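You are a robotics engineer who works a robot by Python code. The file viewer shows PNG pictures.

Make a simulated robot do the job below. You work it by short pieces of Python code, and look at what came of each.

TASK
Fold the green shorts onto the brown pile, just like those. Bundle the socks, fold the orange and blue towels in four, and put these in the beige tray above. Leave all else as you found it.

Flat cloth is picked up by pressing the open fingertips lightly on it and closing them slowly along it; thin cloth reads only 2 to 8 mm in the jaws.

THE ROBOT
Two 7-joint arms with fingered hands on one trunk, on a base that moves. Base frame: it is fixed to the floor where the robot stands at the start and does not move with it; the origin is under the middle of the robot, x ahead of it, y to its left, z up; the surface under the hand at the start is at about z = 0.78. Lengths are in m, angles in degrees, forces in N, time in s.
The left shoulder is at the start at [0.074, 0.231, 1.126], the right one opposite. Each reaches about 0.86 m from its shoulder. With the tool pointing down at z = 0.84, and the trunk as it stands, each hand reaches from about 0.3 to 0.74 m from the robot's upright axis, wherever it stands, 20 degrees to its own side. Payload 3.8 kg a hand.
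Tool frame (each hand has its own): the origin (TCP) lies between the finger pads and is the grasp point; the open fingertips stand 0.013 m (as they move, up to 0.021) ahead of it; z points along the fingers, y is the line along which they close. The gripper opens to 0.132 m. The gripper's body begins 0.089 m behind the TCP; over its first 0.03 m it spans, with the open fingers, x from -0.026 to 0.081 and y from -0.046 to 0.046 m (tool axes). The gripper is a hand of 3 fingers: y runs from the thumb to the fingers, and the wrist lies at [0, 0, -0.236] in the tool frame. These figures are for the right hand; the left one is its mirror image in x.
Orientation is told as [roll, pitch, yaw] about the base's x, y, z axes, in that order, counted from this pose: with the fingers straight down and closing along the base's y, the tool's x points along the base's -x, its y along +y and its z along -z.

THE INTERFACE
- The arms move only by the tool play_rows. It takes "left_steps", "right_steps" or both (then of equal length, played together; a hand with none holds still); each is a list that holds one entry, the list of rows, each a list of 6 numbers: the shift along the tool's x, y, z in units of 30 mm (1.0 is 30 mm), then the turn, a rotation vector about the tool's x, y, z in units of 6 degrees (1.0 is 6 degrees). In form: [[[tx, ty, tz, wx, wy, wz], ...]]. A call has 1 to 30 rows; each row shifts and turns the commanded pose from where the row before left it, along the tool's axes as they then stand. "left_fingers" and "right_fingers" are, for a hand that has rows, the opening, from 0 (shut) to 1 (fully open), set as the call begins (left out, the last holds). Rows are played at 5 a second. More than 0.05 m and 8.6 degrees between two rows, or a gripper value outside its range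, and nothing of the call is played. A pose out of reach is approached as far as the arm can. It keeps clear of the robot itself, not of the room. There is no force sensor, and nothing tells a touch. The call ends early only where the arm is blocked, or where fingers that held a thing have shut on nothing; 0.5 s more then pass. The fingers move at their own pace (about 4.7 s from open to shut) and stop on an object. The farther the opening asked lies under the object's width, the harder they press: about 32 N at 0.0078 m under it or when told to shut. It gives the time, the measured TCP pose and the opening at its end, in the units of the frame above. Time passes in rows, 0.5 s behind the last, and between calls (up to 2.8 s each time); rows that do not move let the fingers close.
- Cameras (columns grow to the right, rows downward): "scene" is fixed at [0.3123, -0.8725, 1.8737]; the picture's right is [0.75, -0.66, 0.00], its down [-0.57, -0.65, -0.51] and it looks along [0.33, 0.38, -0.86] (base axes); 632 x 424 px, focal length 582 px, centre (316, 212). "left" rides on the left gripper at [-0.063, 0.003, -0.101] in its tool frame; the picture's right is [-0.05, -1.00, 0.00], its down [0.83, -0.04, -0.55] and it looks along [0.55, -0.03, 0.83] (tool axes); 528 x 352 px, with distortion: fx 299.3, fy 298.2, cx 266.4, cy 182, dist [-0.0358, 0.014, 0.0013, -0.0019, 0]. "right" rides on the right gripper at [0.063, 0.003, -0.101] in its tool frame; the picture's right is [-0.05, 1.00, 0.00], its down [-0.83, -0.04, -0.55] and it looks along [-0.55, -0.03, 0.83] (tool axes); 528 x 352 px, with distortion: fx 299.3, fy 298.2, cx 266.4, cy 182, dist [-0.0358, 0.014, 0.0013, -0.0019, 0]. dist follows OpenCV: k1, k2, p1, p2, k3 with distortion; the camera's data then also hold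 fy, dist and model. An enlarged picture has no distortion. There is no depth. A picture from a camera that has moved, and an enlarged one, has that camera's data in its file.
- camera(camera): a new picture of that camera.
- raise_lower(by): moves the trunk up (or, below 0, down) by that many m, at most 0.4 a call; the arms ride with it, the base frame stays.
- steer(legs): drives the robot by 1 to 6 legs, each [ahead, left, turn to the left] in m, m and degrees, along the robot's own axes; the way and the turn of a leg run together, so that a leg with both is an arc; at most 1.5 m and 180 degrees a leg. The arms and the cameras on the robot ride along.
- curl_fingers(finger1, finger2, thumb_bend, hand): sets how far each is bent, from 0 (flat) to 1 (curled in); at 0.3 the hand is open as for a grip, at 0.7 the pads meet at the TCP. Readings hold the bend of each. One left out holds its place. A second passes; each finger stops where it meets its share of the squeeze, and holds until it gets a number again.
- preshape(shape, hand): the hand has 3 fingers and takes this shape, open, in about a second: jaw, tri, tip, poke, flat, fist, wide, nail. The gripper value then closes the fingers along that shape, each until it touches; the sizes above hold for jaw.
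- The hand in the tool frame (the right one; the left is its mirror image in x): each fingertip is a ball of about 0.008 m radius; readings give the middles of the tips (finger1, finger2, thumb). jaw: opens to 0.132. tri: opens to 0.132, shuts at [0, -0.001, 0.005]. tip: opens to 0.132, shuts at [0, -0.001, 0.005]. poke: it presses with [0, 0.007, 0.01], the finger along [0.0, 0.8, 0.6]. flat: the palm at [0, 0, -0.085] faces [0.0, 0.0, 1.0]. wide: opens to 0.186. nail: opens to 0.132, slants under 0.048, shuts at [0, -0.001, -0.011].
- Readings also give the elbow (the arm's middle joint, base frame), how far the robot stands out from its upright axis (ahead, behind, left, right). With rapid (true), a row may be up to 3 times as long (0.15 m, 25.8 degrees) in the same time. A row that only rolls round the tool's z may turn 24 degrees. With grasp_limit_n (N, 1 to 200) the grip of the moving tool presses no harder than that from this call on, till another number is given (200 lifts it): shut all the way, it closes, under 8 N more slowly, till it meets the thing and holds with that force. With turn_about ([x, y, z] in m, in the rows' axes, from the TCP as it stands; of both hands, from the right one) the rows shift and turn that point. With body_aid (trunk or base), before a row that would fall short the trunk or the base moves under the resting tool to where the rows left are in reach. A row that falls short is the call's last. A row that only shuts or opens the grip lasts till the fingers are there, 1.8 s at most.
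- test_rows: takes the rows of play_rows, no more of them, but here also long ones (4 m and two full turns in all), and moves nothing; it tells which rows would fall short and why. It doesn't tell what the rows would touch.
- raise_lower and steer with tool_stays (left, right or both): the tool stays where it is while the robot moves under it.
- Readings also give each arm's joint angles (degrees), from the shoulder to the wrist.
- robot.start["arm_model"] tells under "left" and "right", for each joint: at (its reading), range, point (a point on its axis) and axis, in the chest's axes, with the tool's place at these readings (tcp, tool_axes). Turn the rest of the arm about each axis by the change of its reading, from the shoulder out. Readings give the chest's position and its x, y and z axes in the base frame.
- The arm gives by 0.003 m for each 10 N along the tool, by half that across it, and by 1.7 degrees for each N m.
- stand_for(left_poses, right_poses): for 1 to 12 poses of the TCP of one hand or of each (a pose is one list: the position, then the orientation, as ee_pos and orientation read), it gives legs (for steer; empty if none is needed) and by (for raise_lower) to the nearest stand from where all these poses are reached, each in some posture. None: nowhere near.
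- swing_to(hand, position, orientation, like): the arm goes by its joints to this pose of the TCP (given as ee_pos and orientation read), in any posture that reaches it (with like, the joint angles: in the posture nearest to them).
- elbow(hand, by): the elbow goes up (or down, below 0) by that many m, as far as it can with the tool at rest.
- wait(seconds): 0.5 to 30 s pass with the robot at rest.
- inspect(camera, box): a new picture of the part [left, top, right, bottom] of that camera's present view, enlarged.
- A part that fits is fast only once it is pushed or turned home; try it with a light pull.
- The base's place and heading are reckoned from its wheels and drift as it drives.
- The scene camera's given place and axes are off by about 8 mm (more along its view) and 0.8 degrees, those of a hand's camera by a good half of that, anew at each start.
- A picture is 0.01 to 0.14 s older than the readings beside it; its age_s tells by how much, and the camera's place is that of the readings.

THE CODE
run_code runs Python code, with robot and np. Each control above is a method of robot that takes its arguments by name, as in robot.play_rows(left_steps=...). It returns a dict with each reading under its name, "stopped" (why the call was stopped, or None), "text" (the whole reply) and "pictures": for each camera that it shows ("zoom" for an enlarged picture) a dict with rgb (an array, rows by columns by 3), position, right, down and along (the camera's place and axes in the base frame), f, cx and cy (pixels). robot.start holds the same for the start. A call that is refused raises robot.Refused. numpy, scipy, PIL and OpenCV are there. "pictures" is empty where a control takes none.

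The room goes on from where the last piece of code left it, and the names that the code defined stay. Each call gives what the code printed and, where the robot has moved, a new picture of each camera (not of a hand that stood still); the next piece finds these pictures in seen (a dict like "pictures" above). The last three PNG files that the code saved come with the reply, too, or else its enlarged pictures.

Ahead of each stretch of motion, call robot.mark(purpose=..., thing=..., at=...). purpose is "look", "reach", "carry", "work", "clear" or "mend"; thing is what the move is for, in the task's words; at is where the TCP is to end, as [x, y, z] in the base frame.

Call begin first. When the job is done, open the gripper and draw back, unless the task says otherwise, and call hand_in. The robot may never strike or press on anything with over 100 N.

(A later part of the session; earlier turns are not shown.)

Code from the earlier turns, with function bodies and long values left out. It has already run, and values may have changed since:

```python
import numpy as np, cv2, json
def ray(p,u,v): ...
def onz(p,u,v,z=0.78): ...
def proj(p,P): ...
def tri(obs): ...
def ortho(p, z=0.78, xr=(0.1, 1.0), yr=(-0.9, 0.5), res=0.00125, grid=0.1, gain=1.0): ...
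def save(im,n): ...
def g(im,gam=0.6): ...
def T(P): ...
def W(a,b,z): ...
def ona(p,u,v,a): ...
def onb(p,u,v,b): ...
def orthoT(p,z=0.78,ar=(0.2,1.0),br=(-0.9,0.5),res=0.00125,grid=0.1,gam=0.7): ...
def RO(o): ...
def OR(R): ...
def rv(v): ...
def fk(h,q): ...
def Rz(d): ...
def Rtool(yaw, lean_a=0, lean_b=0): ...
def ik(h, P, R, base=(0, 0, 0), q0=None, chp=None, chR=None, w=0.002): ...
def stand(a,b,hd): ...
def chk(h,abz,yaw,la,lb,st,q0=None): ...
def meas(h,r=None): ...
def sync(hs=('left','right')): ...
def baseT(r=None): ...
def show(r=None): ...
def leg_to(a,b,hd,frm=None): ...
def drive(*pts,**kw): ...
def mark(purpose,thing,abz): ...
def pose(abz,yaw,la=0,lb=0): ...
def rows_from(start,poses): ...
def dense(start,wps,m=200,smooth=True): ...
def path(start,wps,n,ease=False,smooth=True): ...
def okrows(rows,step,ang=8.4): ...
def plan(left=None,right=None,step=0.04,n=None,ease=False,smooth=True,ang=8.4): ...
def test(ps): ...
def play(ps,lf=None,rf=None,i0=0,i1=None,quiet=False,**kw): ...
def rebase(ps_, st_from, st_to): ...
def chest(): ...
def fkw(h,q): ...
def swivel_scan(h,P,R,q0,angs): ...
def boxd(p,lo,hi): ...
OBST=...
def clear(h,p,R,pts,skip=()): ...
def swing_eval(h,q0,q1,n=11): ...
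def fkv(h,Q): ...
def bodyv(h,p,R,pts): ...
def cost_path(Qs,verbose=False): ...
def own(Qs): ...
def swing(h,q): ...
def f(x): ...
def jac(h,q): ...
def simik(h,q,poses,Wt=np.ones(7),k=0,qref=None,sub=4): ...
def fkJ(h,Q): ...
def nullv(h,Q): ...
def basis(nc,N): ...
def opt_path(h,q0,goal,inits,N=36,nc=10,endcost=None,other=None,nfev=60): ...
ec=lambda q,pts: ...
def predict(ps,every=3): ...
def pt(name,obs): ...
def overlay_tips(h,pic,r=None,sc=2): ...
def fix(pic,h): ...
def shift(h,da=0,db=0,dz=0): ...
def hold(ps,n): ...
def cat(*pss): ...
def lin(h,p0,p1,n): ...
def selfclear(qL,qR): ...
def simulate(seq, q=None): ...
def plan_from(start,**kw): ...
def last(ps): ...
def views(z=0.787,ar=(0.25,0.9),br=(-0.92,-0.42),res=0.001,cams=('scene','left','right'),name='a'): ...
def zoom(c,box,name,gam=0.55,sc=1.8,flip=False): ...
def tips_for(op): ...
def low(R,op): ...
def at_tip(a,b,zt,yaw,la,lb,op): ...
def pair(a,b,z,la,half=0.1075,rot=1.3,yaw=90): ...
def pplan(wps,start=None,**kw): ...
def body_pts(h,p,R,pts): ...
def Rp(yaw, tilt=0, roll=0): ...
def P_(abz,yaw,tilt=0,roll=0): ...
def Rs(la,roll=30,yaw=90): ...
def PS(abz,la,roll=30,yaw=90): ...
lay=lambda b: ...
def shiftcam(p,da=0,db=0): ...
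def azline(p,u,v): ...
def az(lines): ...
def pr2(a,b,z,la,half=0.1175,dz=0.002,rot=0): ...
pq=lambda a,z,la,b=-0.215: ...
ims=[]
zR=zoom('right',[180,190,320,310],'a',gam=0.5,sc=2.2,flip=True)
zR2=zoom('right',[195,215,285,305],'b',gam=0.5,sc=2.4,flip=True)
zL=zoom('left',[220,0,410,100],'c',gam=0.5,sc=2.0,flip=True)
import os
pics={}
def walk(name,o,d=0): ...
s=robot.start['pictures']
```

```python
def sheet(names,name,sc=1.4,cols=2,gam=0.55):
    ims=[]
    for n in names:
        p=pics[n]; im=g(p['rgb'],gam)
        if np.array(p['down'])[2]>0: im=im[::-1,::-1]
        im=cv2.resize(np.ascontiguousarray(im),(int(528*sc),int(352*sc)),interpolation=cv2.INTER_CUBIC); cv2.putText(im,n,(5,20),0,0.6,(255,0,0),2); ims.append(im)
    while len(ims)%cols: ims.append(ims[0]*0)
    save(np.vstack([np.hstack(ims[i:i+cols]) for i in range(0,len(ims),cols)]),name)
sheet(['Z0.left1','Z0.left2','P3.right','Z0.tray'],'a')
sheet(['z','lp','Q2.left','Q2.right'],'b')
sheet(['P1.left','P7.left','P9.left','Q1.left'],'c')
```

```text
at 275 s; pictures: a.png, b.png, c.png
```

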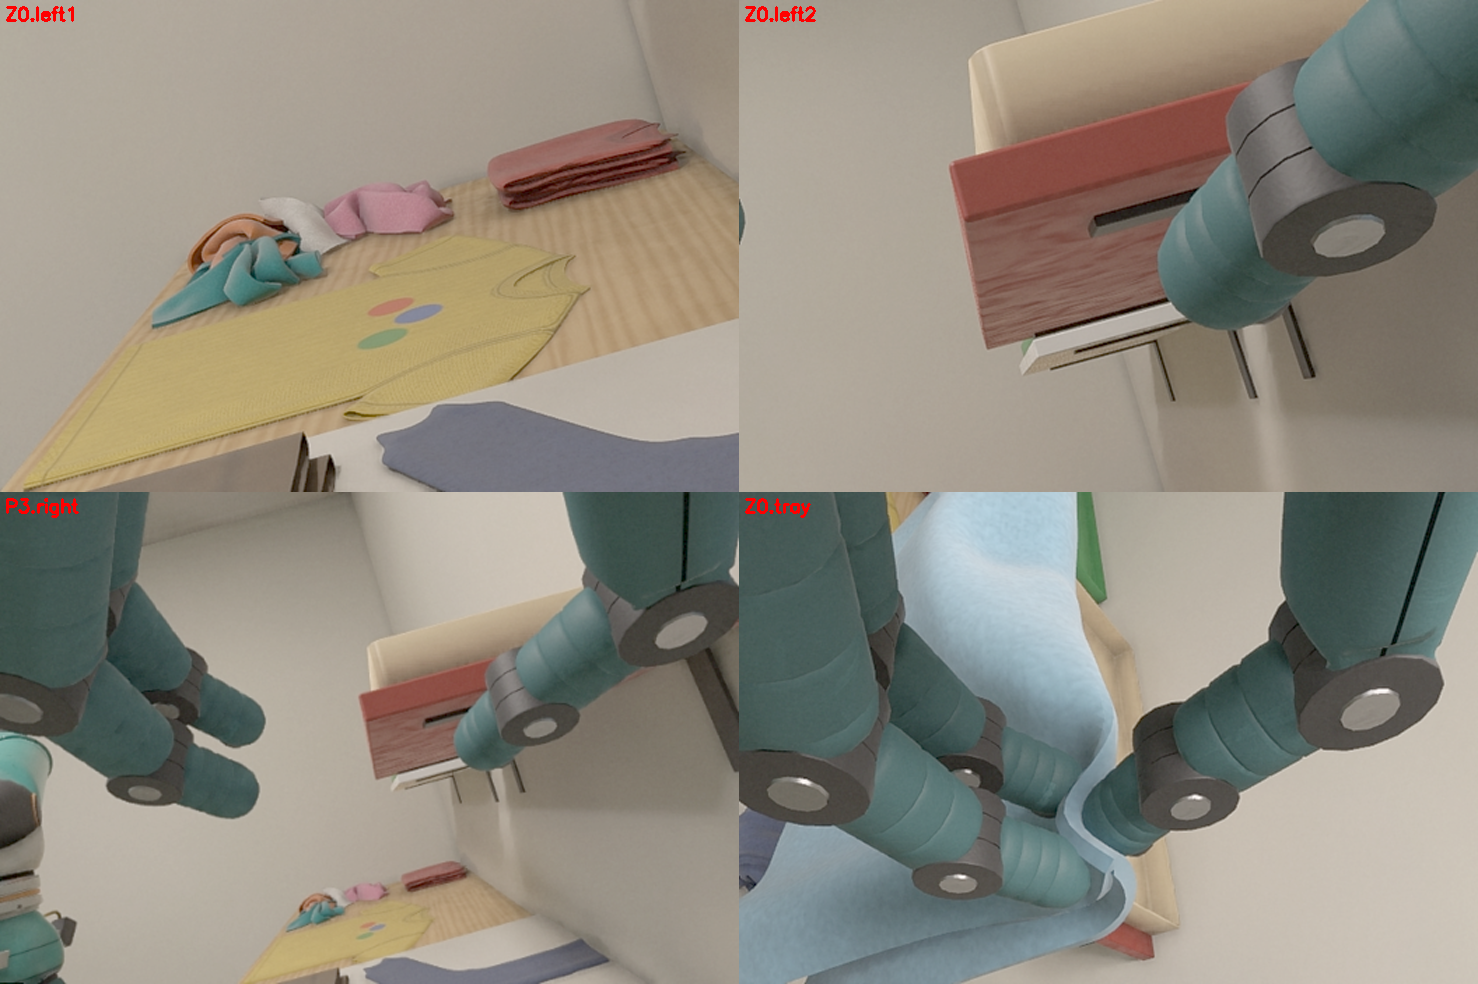

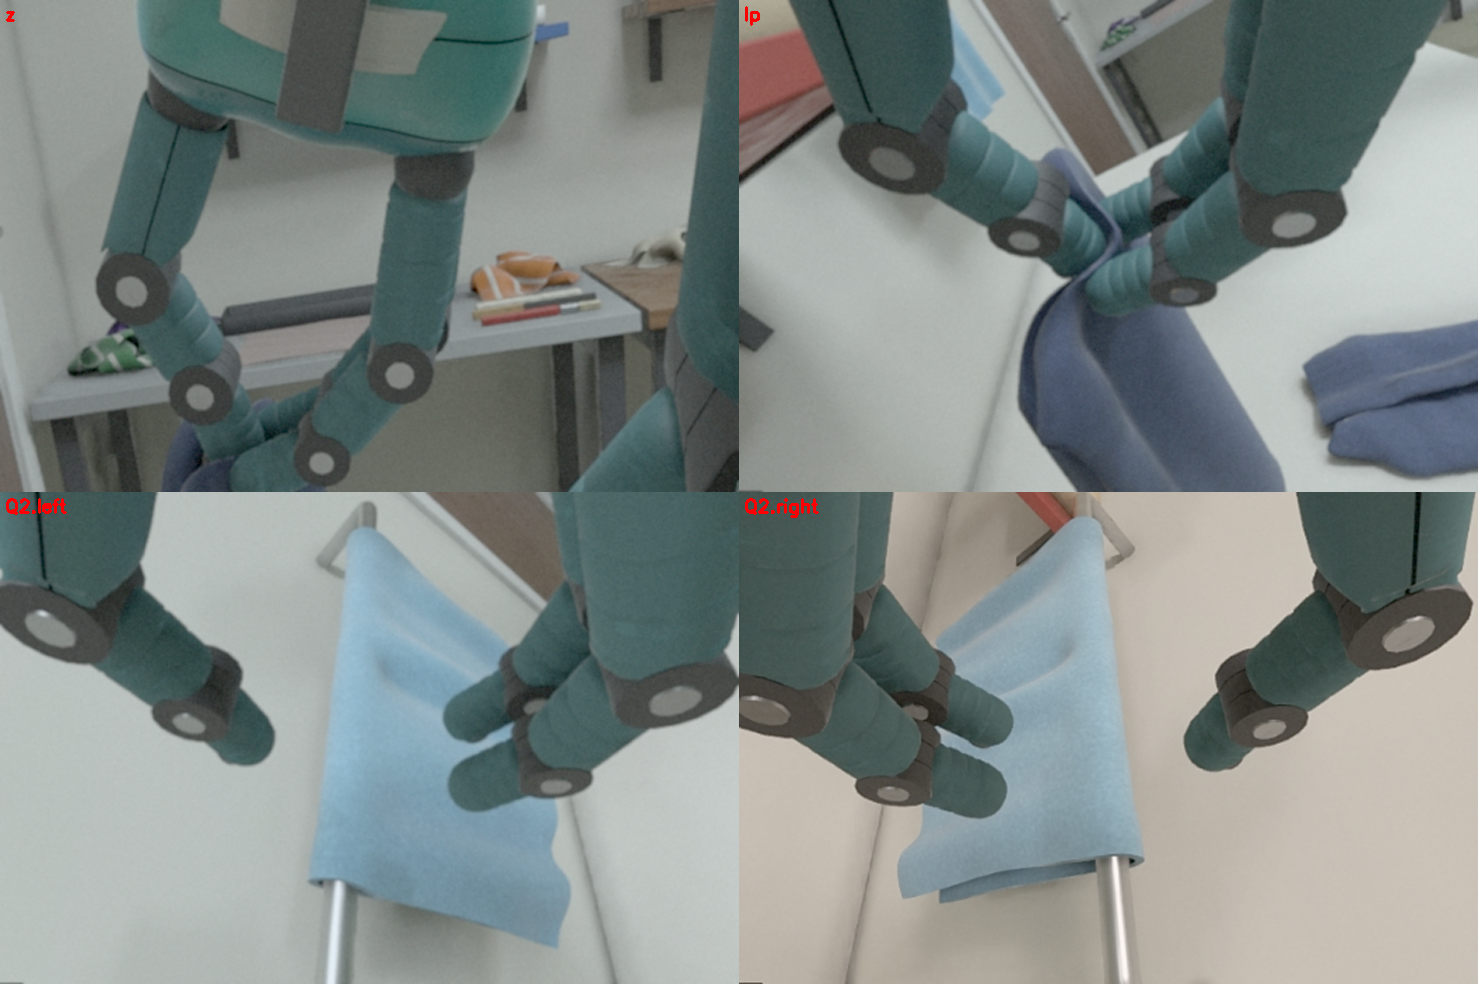

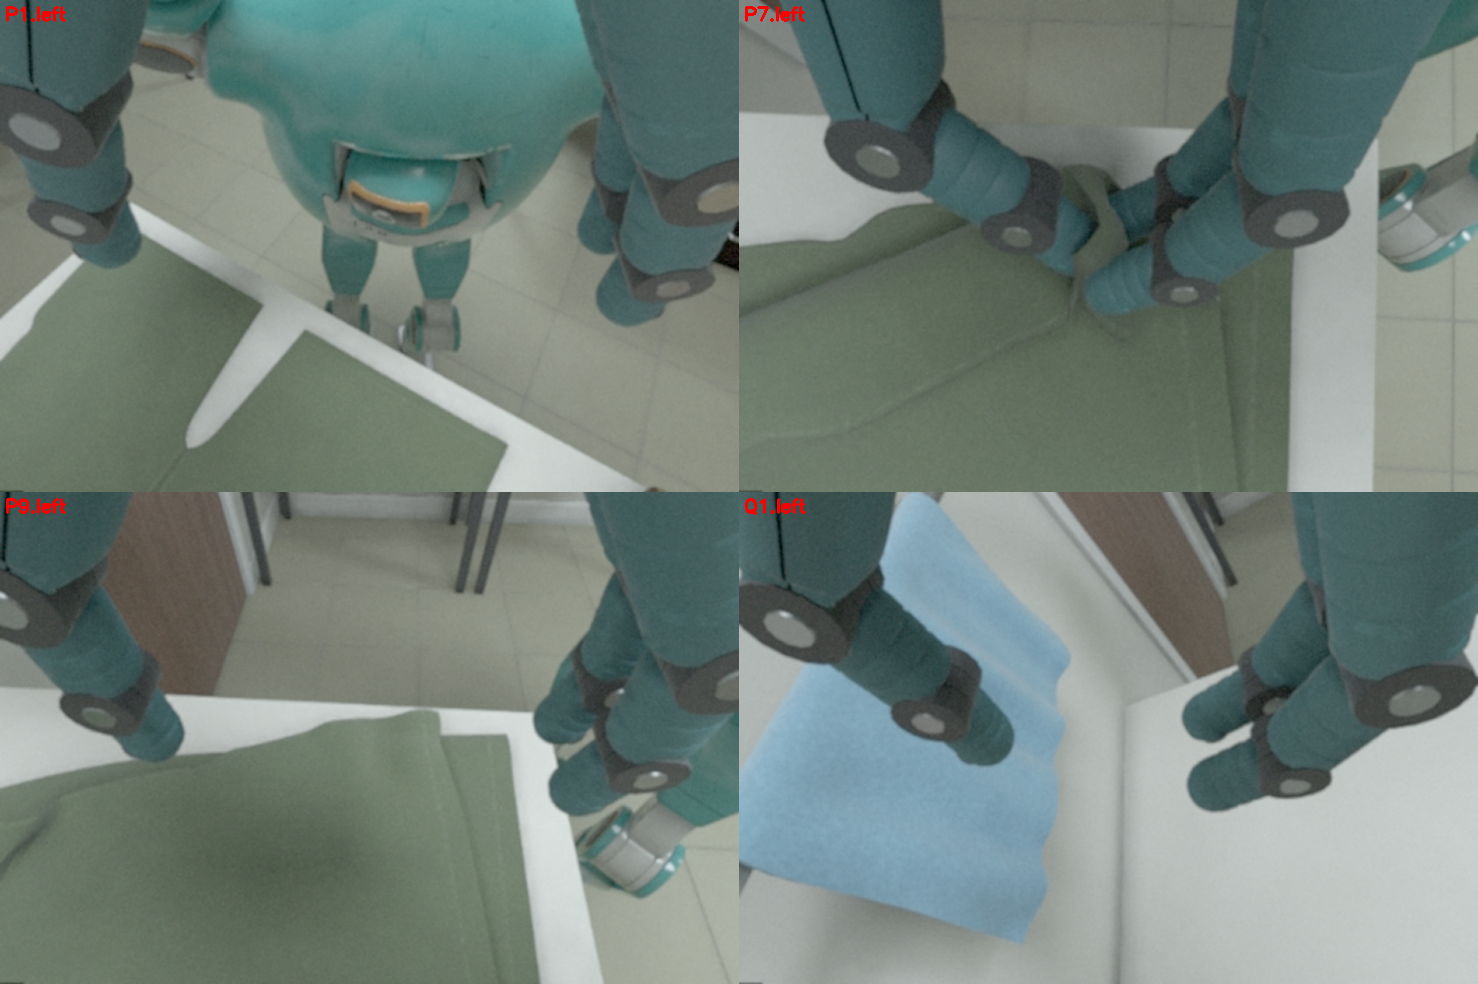

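```python
sheet(['Q1.right','P9.right','P8.right','P1.right'],'a')
sheet(['P2.left','PL1','P5.left','P8.left'],'b')
zoom('left',[100,230,420,352],'c',gam=0.45,sc=2.4,flip=True)
```

```text
at 275 s; pictures: a.png, b.png, c.png
```

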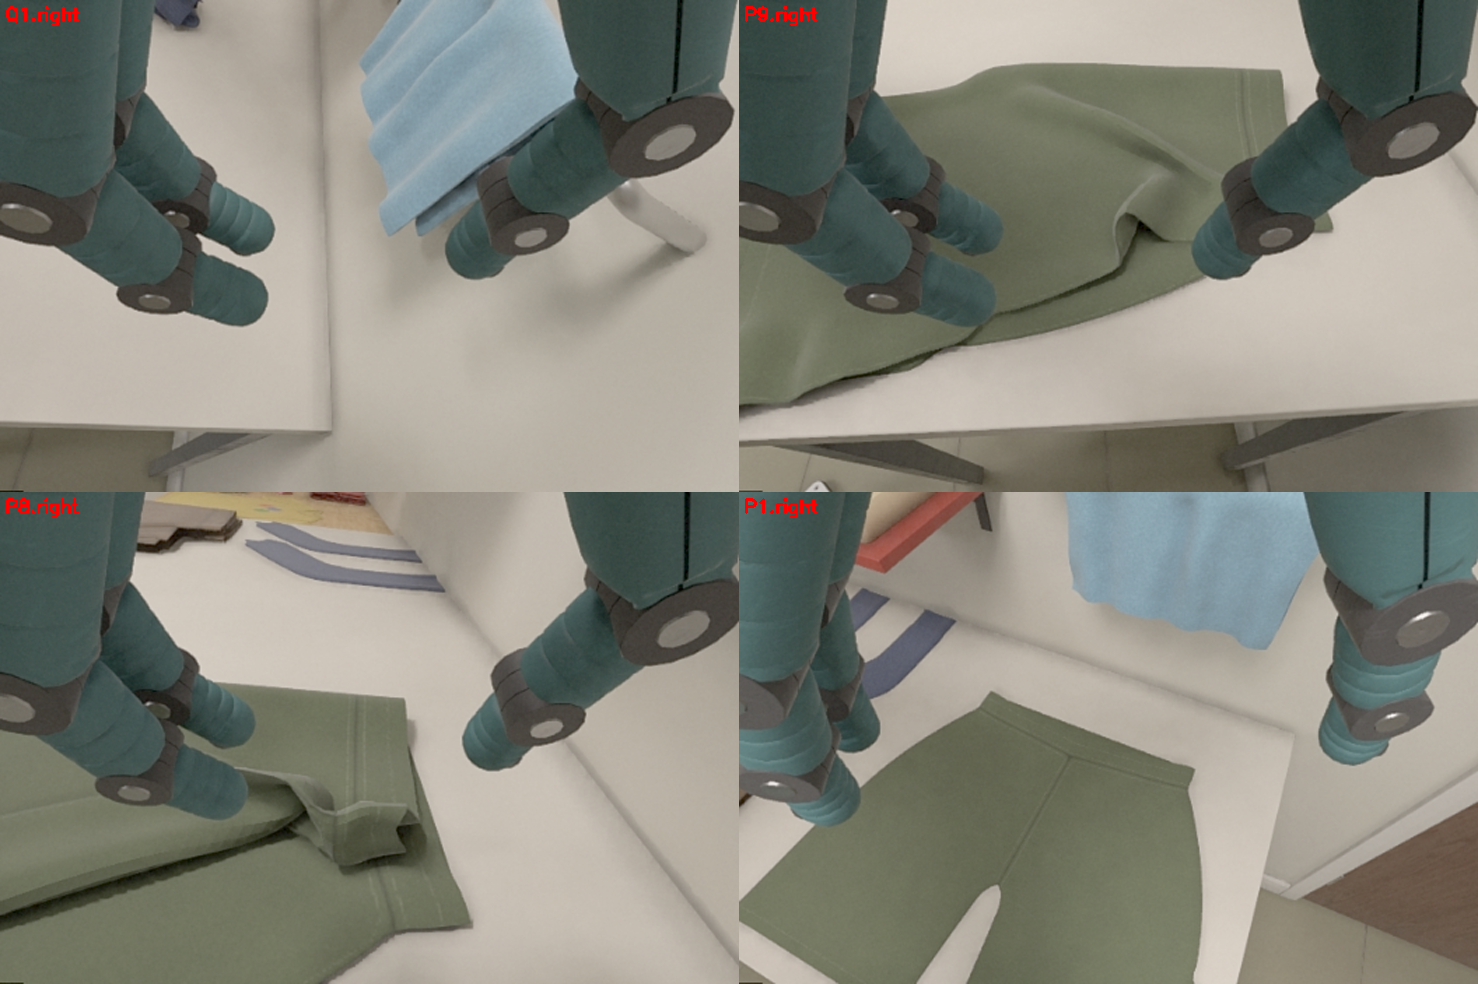

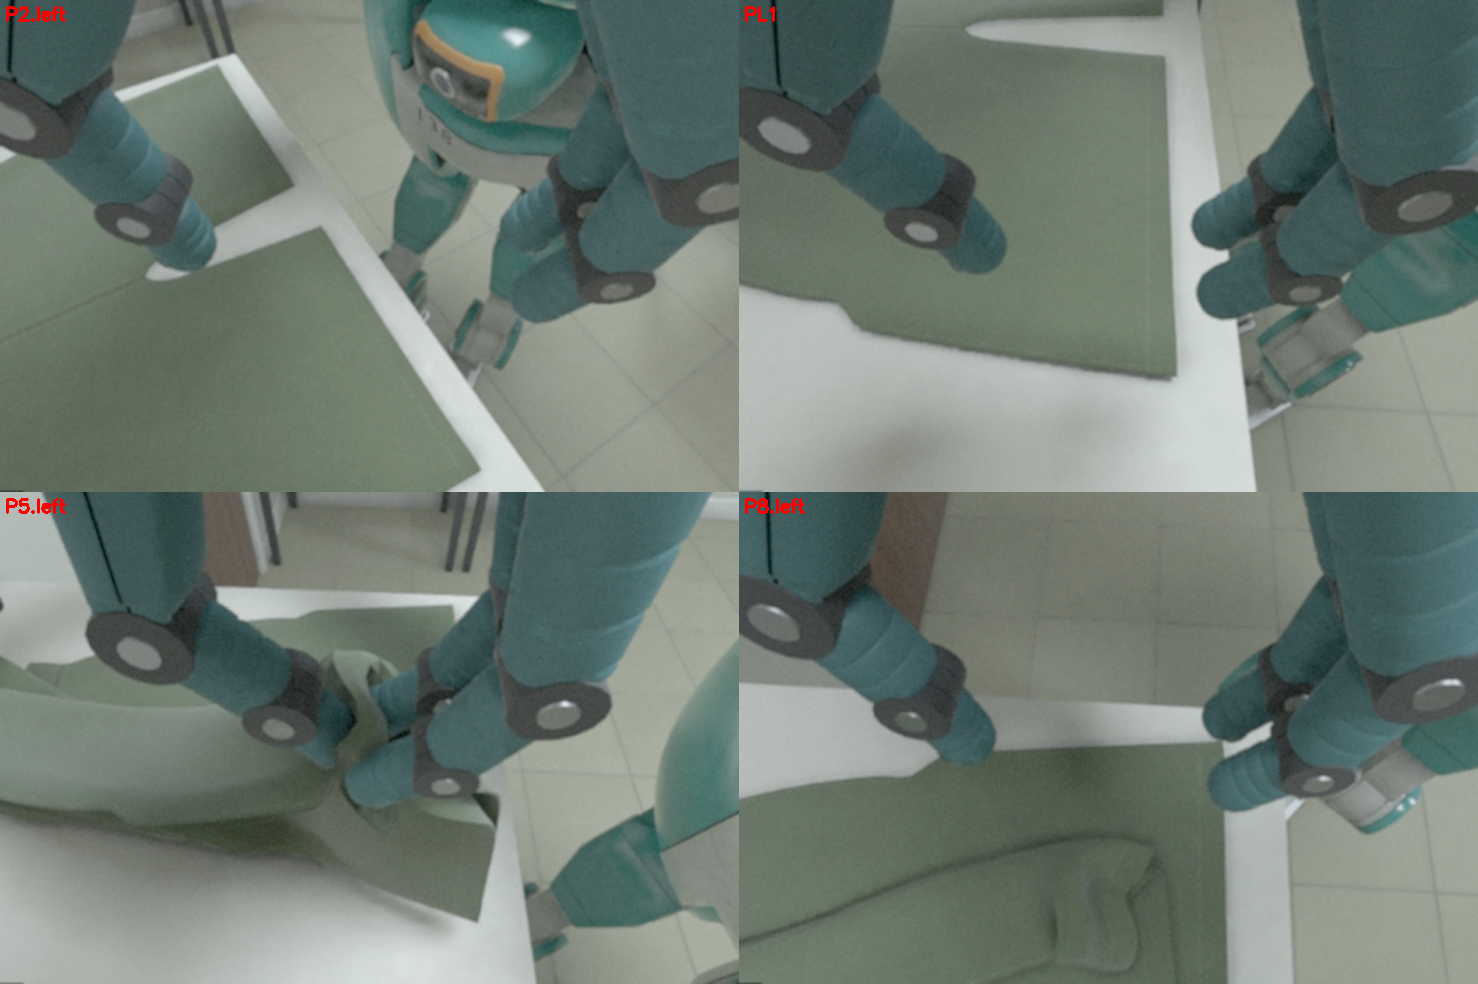

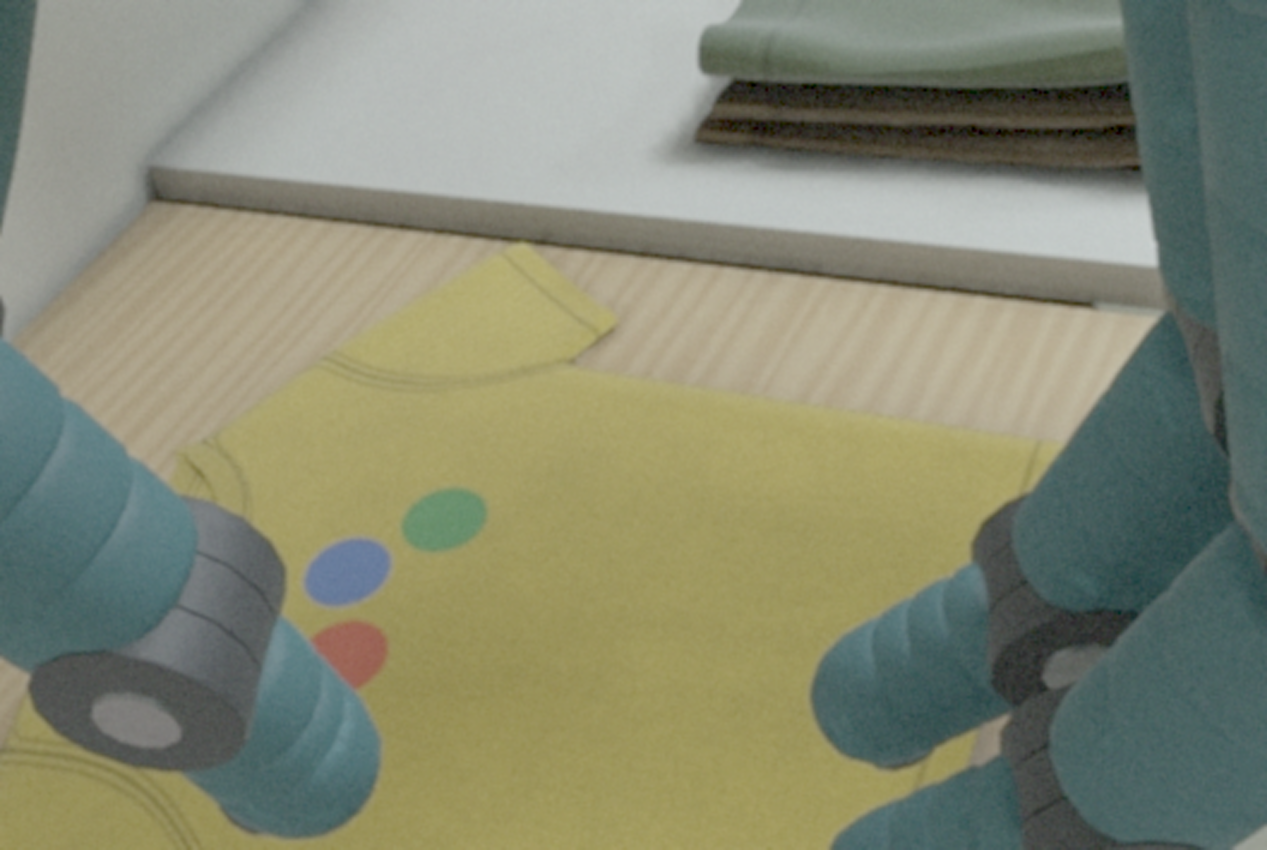

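```python
ims=[orthoT(pics[n],z=1.128,ar=(0.66,1.0),br=(-0.35,0.35),res=0.001,grid=0.05,gam=0.6) for n in('Z0.tray','seen.scene')]
save(np.vstack(ims),'a')
pR=fix(robot.camera(camera='right')['pictures']['right'],'right'); pL=fix(robot.camera(camera='left')['pictures']['left'],'left')
def unflip(x,y,sc): return (528-1-(x/sc-0.5+0.5/sc*0+0.0)-0.0, 354-1-(y/sc-0.5))
zRf=fix(zR,'right'); zLf=fix(zL,'left')
pt('teal corner',[(zRf,*unflip(187,657,2.2)),(zLf,*unflip(1001,466,2.0))])
pt('teal tip up',[(zRf,*unflip(553,381,2.2)),(zLf,*unflip(375,703,2.0))])
pt('orange low corner',[(zRf,*unflip(798,616,2.2)),(zLf,*unflip(240,566,2.0))])
save(orthoT(pR,z=0.77,ar=(0.25,0.75),br=(0.65,1.15),res=0.0006,grid=0.05,gam=0.5),'b')
```

```text
teal corner [0.2896, 0.7964, 0.7648] [0.007 0.007]
teal tip up [0.3595, 0.8796, 0.8315] [0.016 0.016]
orange low corner [0.4352, 0.8844, 0.772] [0.007 0.007]
at 275 s; pictures: a.png, b.png
```

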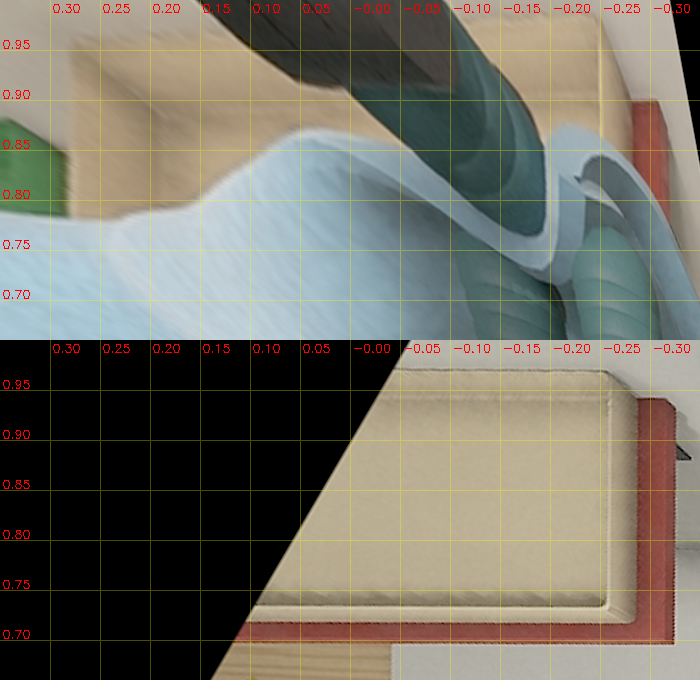

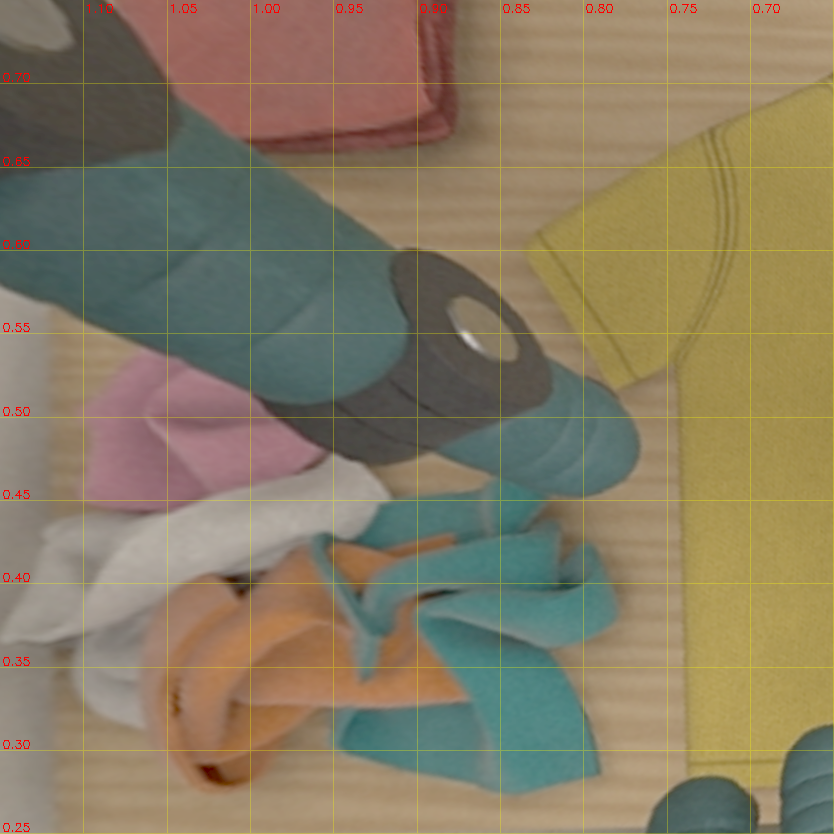

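```python
show()
OBST['lwall']=((-3,1.12,0),(2,3,3))
ps=plan(left=[pose((0.285,0.955,0.99),180,0,0)],ease=True)
ps2=plan_from(last(ps),left=[pose((0.36,0.98,0.83),180,0,0)])
q=simulate([('rows',ps),('rows',ps2)])
test(ps)
```

```text
t 274.7 stopped None base [-0.097  0.481 22.   ] chest [0.0269, 0.4953, 1.1051]
  left tcp [0.2912, 0.7914, 1.06] dev mm [0.0, 0.0, 0.0] ang 0.0 z [0.16, 0.06, -0.98] y [-0.91, -0.38, -0.18] open 0.0458 bend [0.56, 0.56, 0.56] 
     tips [[-0.0121, 0.031, 0.006], [0.0122, 0.0306, 0.0046], [-0.001, -0.0312, 0.0038]] q [123.3, 67.0, -68.0, 108.9, -76.5, 97.5, 71.6] elb [0.048 0.984 1.226]
  right tcp [0.3867, 0.5617, 1.0604] dev mm [0.0, 0.0, 0.0] ang 0.0 z [0.16, 0.06, -0.98] y [-0.91, -0.37, -0.18] open 0.0465 bend [0.56, 0.56, 0.56] 
     tips [[0.0124, 0.0309, 0.005], [-0.0117, 0.0302, 0.0054], [-0.0005, -0.0321, 0.0042]] q [133.5, 62.8, -80.6, 106.4, -72.8, 90.7, 72.8] elb [0.35  0.249 1.262]
rows left 11 q [114.  78. -76.  92. -76.  95. 108.] err 0.000 lim [47. 69. 71. 35. 87. 18. 64.] {'shelf': 0.601, 'rail': 1.276, 'wall': 0.589, 'table': 0.197, 'lwall': 0.047, 'shelf2': 0.339} elb [-0.005  1.021  1.193]
rows right 11 q [134.  63. -81. 106. -73.  91.  73.] err 0.000 lim [36. 84. 66. 38. 91. 24. 99.] {'shelf': 0.308, 'rail': 0.77, 'wall': 0.493, 'table': 0.267, 'lwall': 0.516, 'shelf2': 0.243} elb [0.35  0.249 1.261]
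   self (0.152, [0.164, 0.154]) hand dist max 0.412
rows left 5 q [101.  62. -82.  71. -84.  80.  99.] err 0.000 lim [59. 71. 65. 54. 80. 23. 65.] {'shelf': 0.714, 'rail': 1.408, 'wall': 0.52, 'table': 0.037, 'lwall': 0.049, 'shelf2': 0.278} elb [0.066 0.996 1.117]
rows right 5 q [134.  63. -81. 106. -73.  91.  73.] err 0.000 lim [36. 84. 66. 38. 91. 24. 99.] {'shelf': 0.308, 'rail': 0.77, 'wall': 0.493, 'table': 0.267, 'lwall': 0.516, 'shelf2': 0.243} elb [0.35  0.249 1.261]
   self (0.311, [0.165, 0.154]) hand dist max 0.478
11 rows: every row is in reach
left fingertips at the last pose, as now bent (base frame): [[0.444, 0.856, 0.985], [0.468, 0.851, 0.985], [0.468, 0.914, 0.986]]
at 275 s; pictures: scene
```

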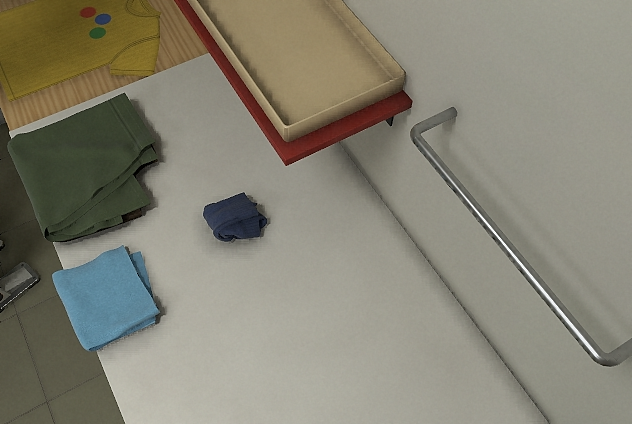

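```python
mark('reach','orange towel',(0.285,0.955,0.99))
r=play(ps,lf=0.05)
zA=zoom('left',[130,0,410,200],'a',gam=0.5,sc=2.4,flip=True)
pL2=fix(robot.camera(camera='left')['pictures']['left'],'left')
zB=zoom('right',[195,215,285,305],'b',gam=0.5,sc=2.4,flip=True)
```

```text
t 277.4 stopped None base [-0.097  0.481 22.   ] chest [0.0269, 0.4959, 1.1058]
  left tcp [0.2841, 0.9559, 0.9899] dev mm [-0.9, 0.9, -0.1] ang 0.4 z [-0.0, -0.0, -1.0] y [0.01, -1.0, 0.0] open 0.05 bend [0.55, 0.55, 0.55] 
     tips [[-0.0117, 0.0323, 0.0054], [0.012, 0.0323, 0.005], [0.0, -0.0337, 0.0045]] q [113.6, 77.9, -76.1, 91.9, -76.1, 95.1, 108.4] elb [-0.005  1.021  1.193]
  right tcp [0.3866, 0.5622, 1.0603] dev mm [-0.1, 0.5, -0.1] ang 0.0 z [0.16, 0.06, -0.98] y [-0.91, -0.37, -0.18] open 0.0465 bend [0.56, 0.56, 0.56] 
     tips [[0.0124, 0.0309, 0.005], [-0.0117, 0.0302, 0.0054], [-0.0005, -0.0321, 0.0042]] q [133.4, 62.8, -80.7, 106.4, -72.8, 90.6, 72.8] elb [0.35  0.249 1.262]
at 277 s; pictures: scene, left, a.png, b.png
```

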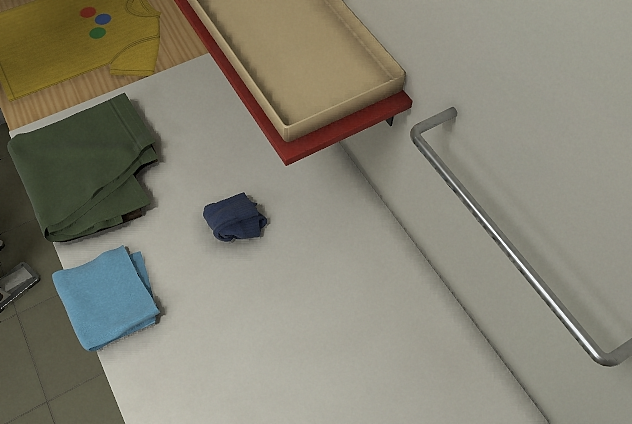

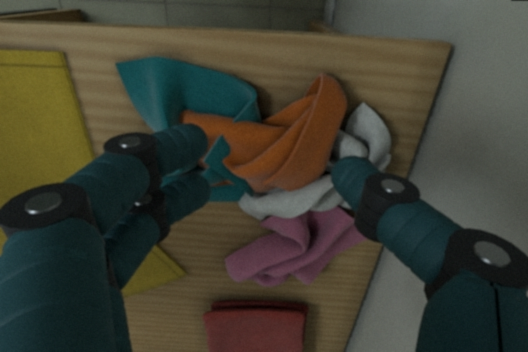

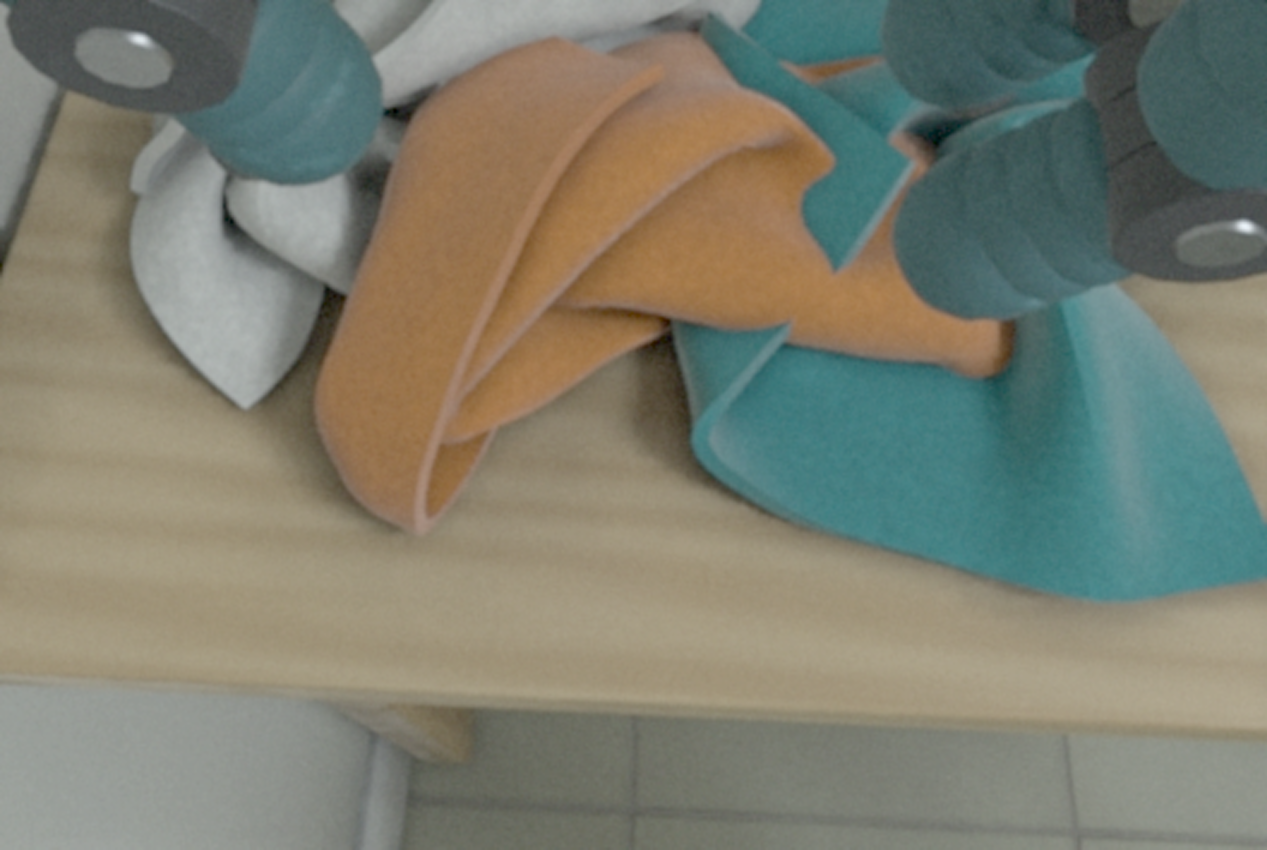

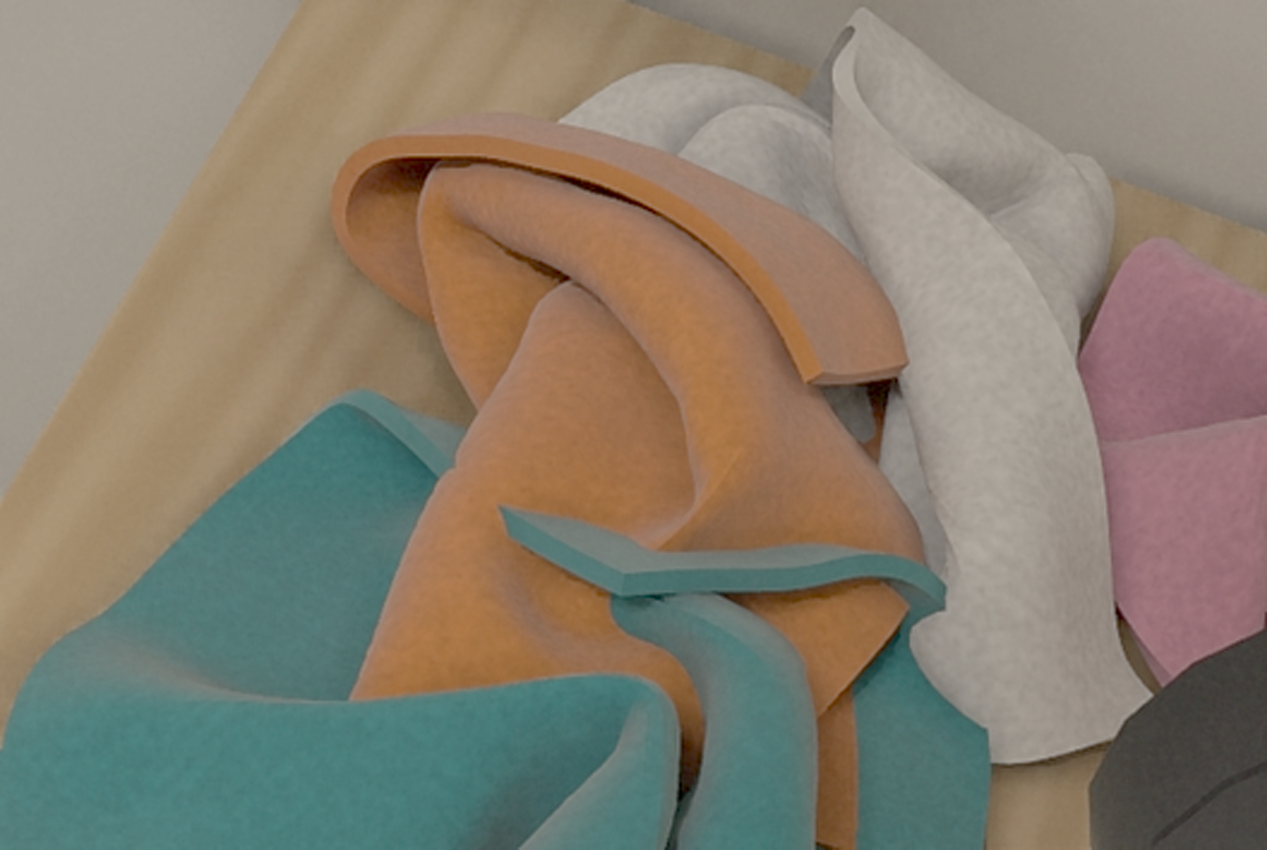

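```python
zAf=fix(zA,'left'); zBf=fix(zB,'right')
def uf(x,y,sc=2.4): return (527-((x+0.5)/sc-0.5),353-((y+0.5)/sc-0.5))
for n,a_,b_ in [('corner',(660,72),(812,378)),('kink',(558,38),(905,366)),('loop',(422,528),(335,200)),('teal tip',(838,268),(500,507)),('teal kink',(912,163),(625,575)),('white tip',(247,406),(660,65)),('teal loop',(697,440),(345,395))]:
    pt(n,[(zAf,*uf(*a_)),(zBf,*uf(*b_))])
pt('table corner',[(pL2,451,43),(pR,271,314)])
pt('teal corner',[(pL2,117,64),(pR,309.5,208.5)])
pt('shirt corner',[(pL2,63,52),(pR,324,185)])
pt('shirt sleeve',[(pL2,185,274),(pR,127,160)])
```

```text
corner [0.3939, 0.9556, 0.8162] [0.007 0.007]
kink [0.4103, 0.9845, 0.8055] [0.007 0.007]
loop [0.2841, 1.0067, 0.7761] [0.008 0.008]
teal tip [0.3486, 0.908, 0.7987] [0.007 0.007]
teal kink [0.3753, 0.8903, 0.8094] [0.006 0.006]
white tip [0.3232, 1.0594, 0.7902] [0.009 0.009]
teal loop [0.3082, 0.9415, 0.7816] [0.008 0.008]
table corner [0.2455, 1.1333, 0.7632] [0.012 0.012]
teal corner [0.2911, 0.797, 0.7639] [0.006 0.006]
shirt corner [0.2859, 0.7435, 0.7612] [0.002 0.002]
shirt sleeve [0.6072, 0.8407, 0.7708] [0.007 0.007]
at 277 s; pictures: none, as the robot has not moved
```

```python
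for nm,uv,z_ in[('corner',(660,72),0.816),('flap',(520,125),0.818),('edge',(570,150),0.82),('sil',(420,110),0.805)]: print(nm,T(onz(zAf,*uf(*uv),z_)))
G=T(onz(zAf,*uf(530,125),0.818)); print(G)
ps=plan(left=[pose((G[0]-0.01,G[1],0.88),160,0,0),pose((G[0],G[1],0.84),160,0,0)],ease=True,step=0.03)
ps=cat(ps,plan_from(last(ps),left=[pose((G[0],G[1],0.824),160,0,0)],n=3))
mark('reach','orange towel',(G[0],G[1],0.824))
r=play(ps)
zoom('left',[130,60,410,260],'a',gam=0.5,sc=2.2,flip=True)
zoom('right',[190,205,290,305],'b',gam=0.5,sc=2.2,flip=True)
```

```text
corner [0.402 0.959 0.816]
flap [0.382 0.993 0.818]
edge [0.374 0.98  0.82 ]
sil [0.393 1.023 0.805]
[0.382 0.991 0.818]
t 280.1 stopped None base [-0.097  0.481 22.   ] chest [0.0269, 0.4959, 1.1058]
  left tcp [0.3822, 0.992, 0.8235] dev mm [-0.1, 1.2, -0.5] ang 0.2 z [-0.0, -0.0, -1.0] y [-0.34, -0.94, 0.0] open 0.05 bend [0.55, 0.55, 0.55] 
     tips [[-0.0117, 0.0323, 0.0054], [0.012, 0.0323, 0.005], [0.0, -0.0337, 0.0045]] q [100.2, 56.3, -79.1, 60.1, -85.3, 81.3, 73.5] elb [0.088 0.98  1.104]
  right tcp [0.3863, 0.5624, 1.0604] dev mm [-0.4, 0.7, 0.0] ang 0.0 z [0.16, 0.06, -0.98] y [-0.91, -0.37, -0.18] open 0.0465 bend [0.56, 0.56, 0.56] 
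     tips [[0.0124, 0.0309, 0.005], [-0.0117, 0.0302, 0.0054], [-0.0005, -0.0321, 0.0042]] q [133.4, 62.8, -80.7, 106.4, -72.8, 90.6, 72.8] elb [0.35  0.249 1.262]
at 280 s; pictures: scene, left, a.png, b.png
```

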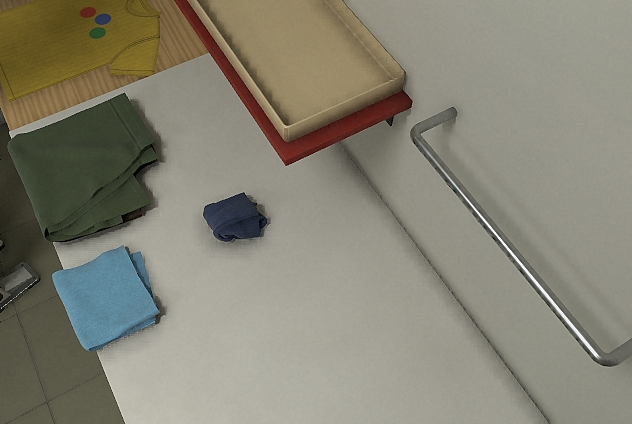

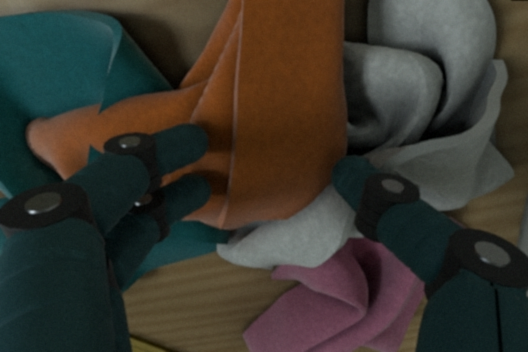

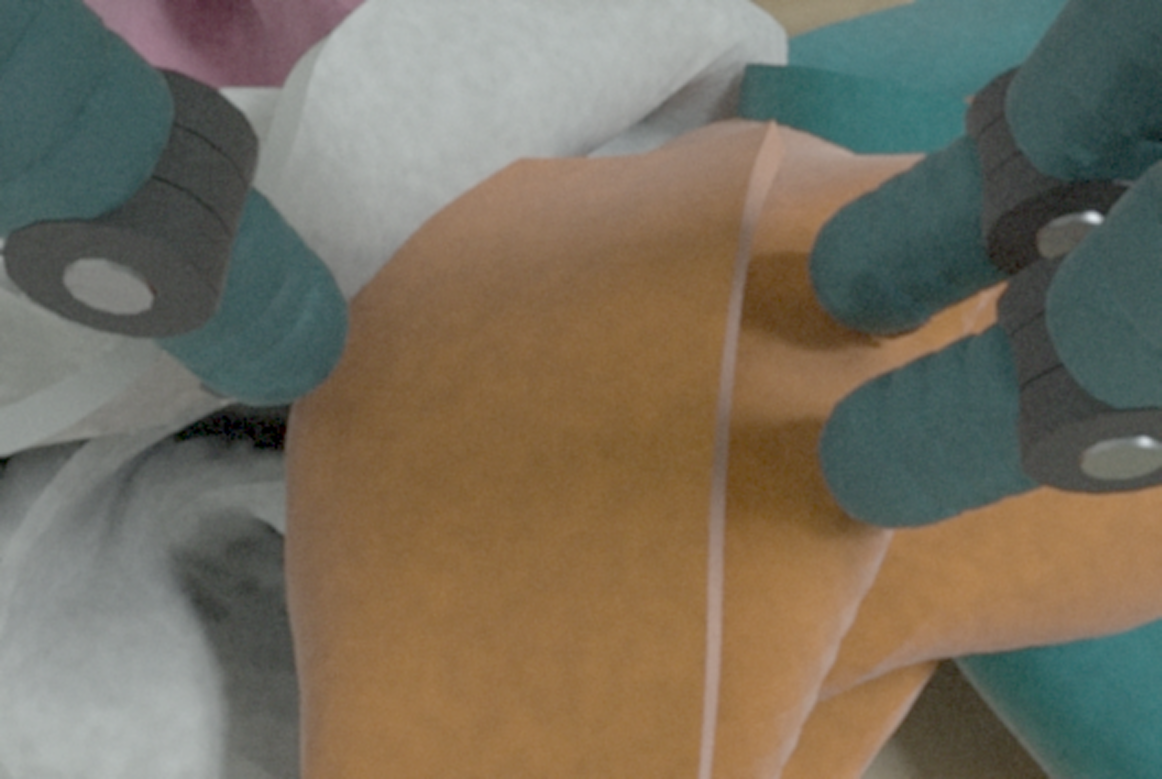

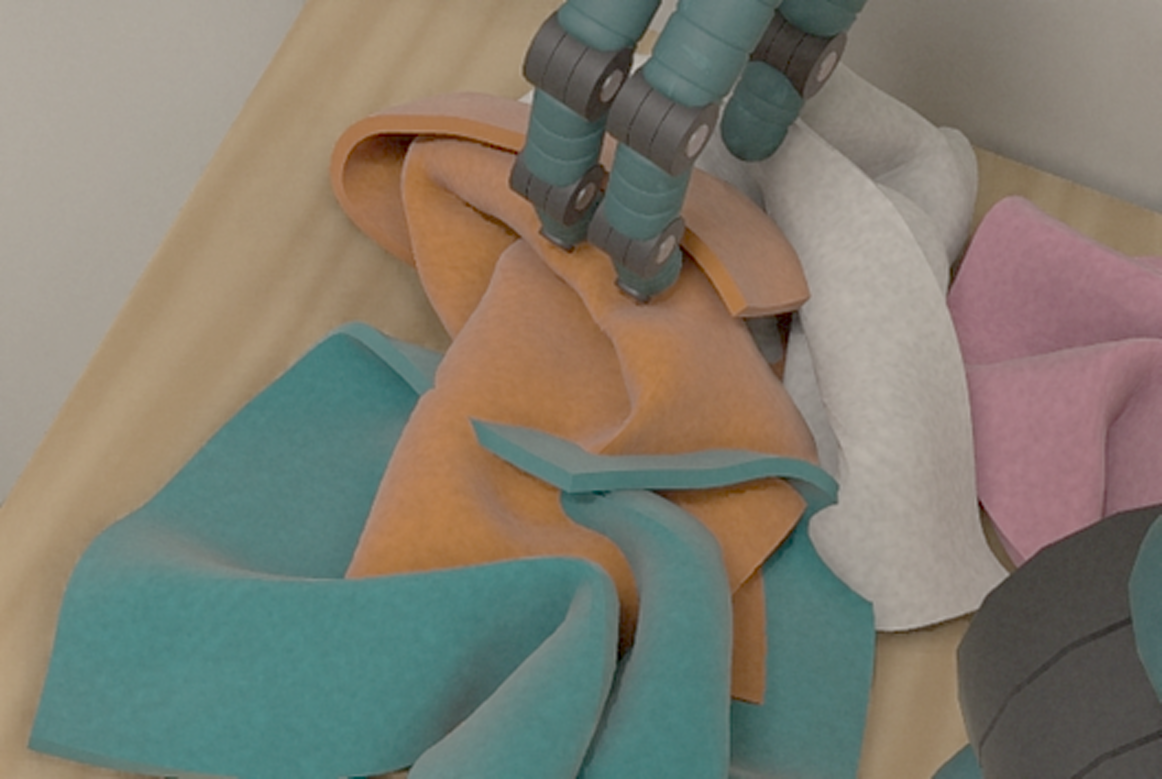

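```python
zC=robot.inspect(camera='right',box=[195,215,285,305])['pictures']['zoom']
a_=g(zB['rgb'],0.5)[::-1,::-1]; b_=g(zC['rgb'],0.5)[::-1,::-1]
d_=np.clip(np.abs(cv2.GaussianBlur(a_.astype(np.float32),(0,0),1)-cv2.GaussianBlur(b_.astype(np.float32),(0,0),1))*6,0,255).astype(np.uint8)
save(cv2.resize(np.vstack([np.hstack([a_,b_]),np.hstack([d_,d_*0])]),None,fx=1.4,fy=1.4,interpolation=cv2.INTER_CUBIC),'a')
```

```text
at 280 s; pictures: a.png
```

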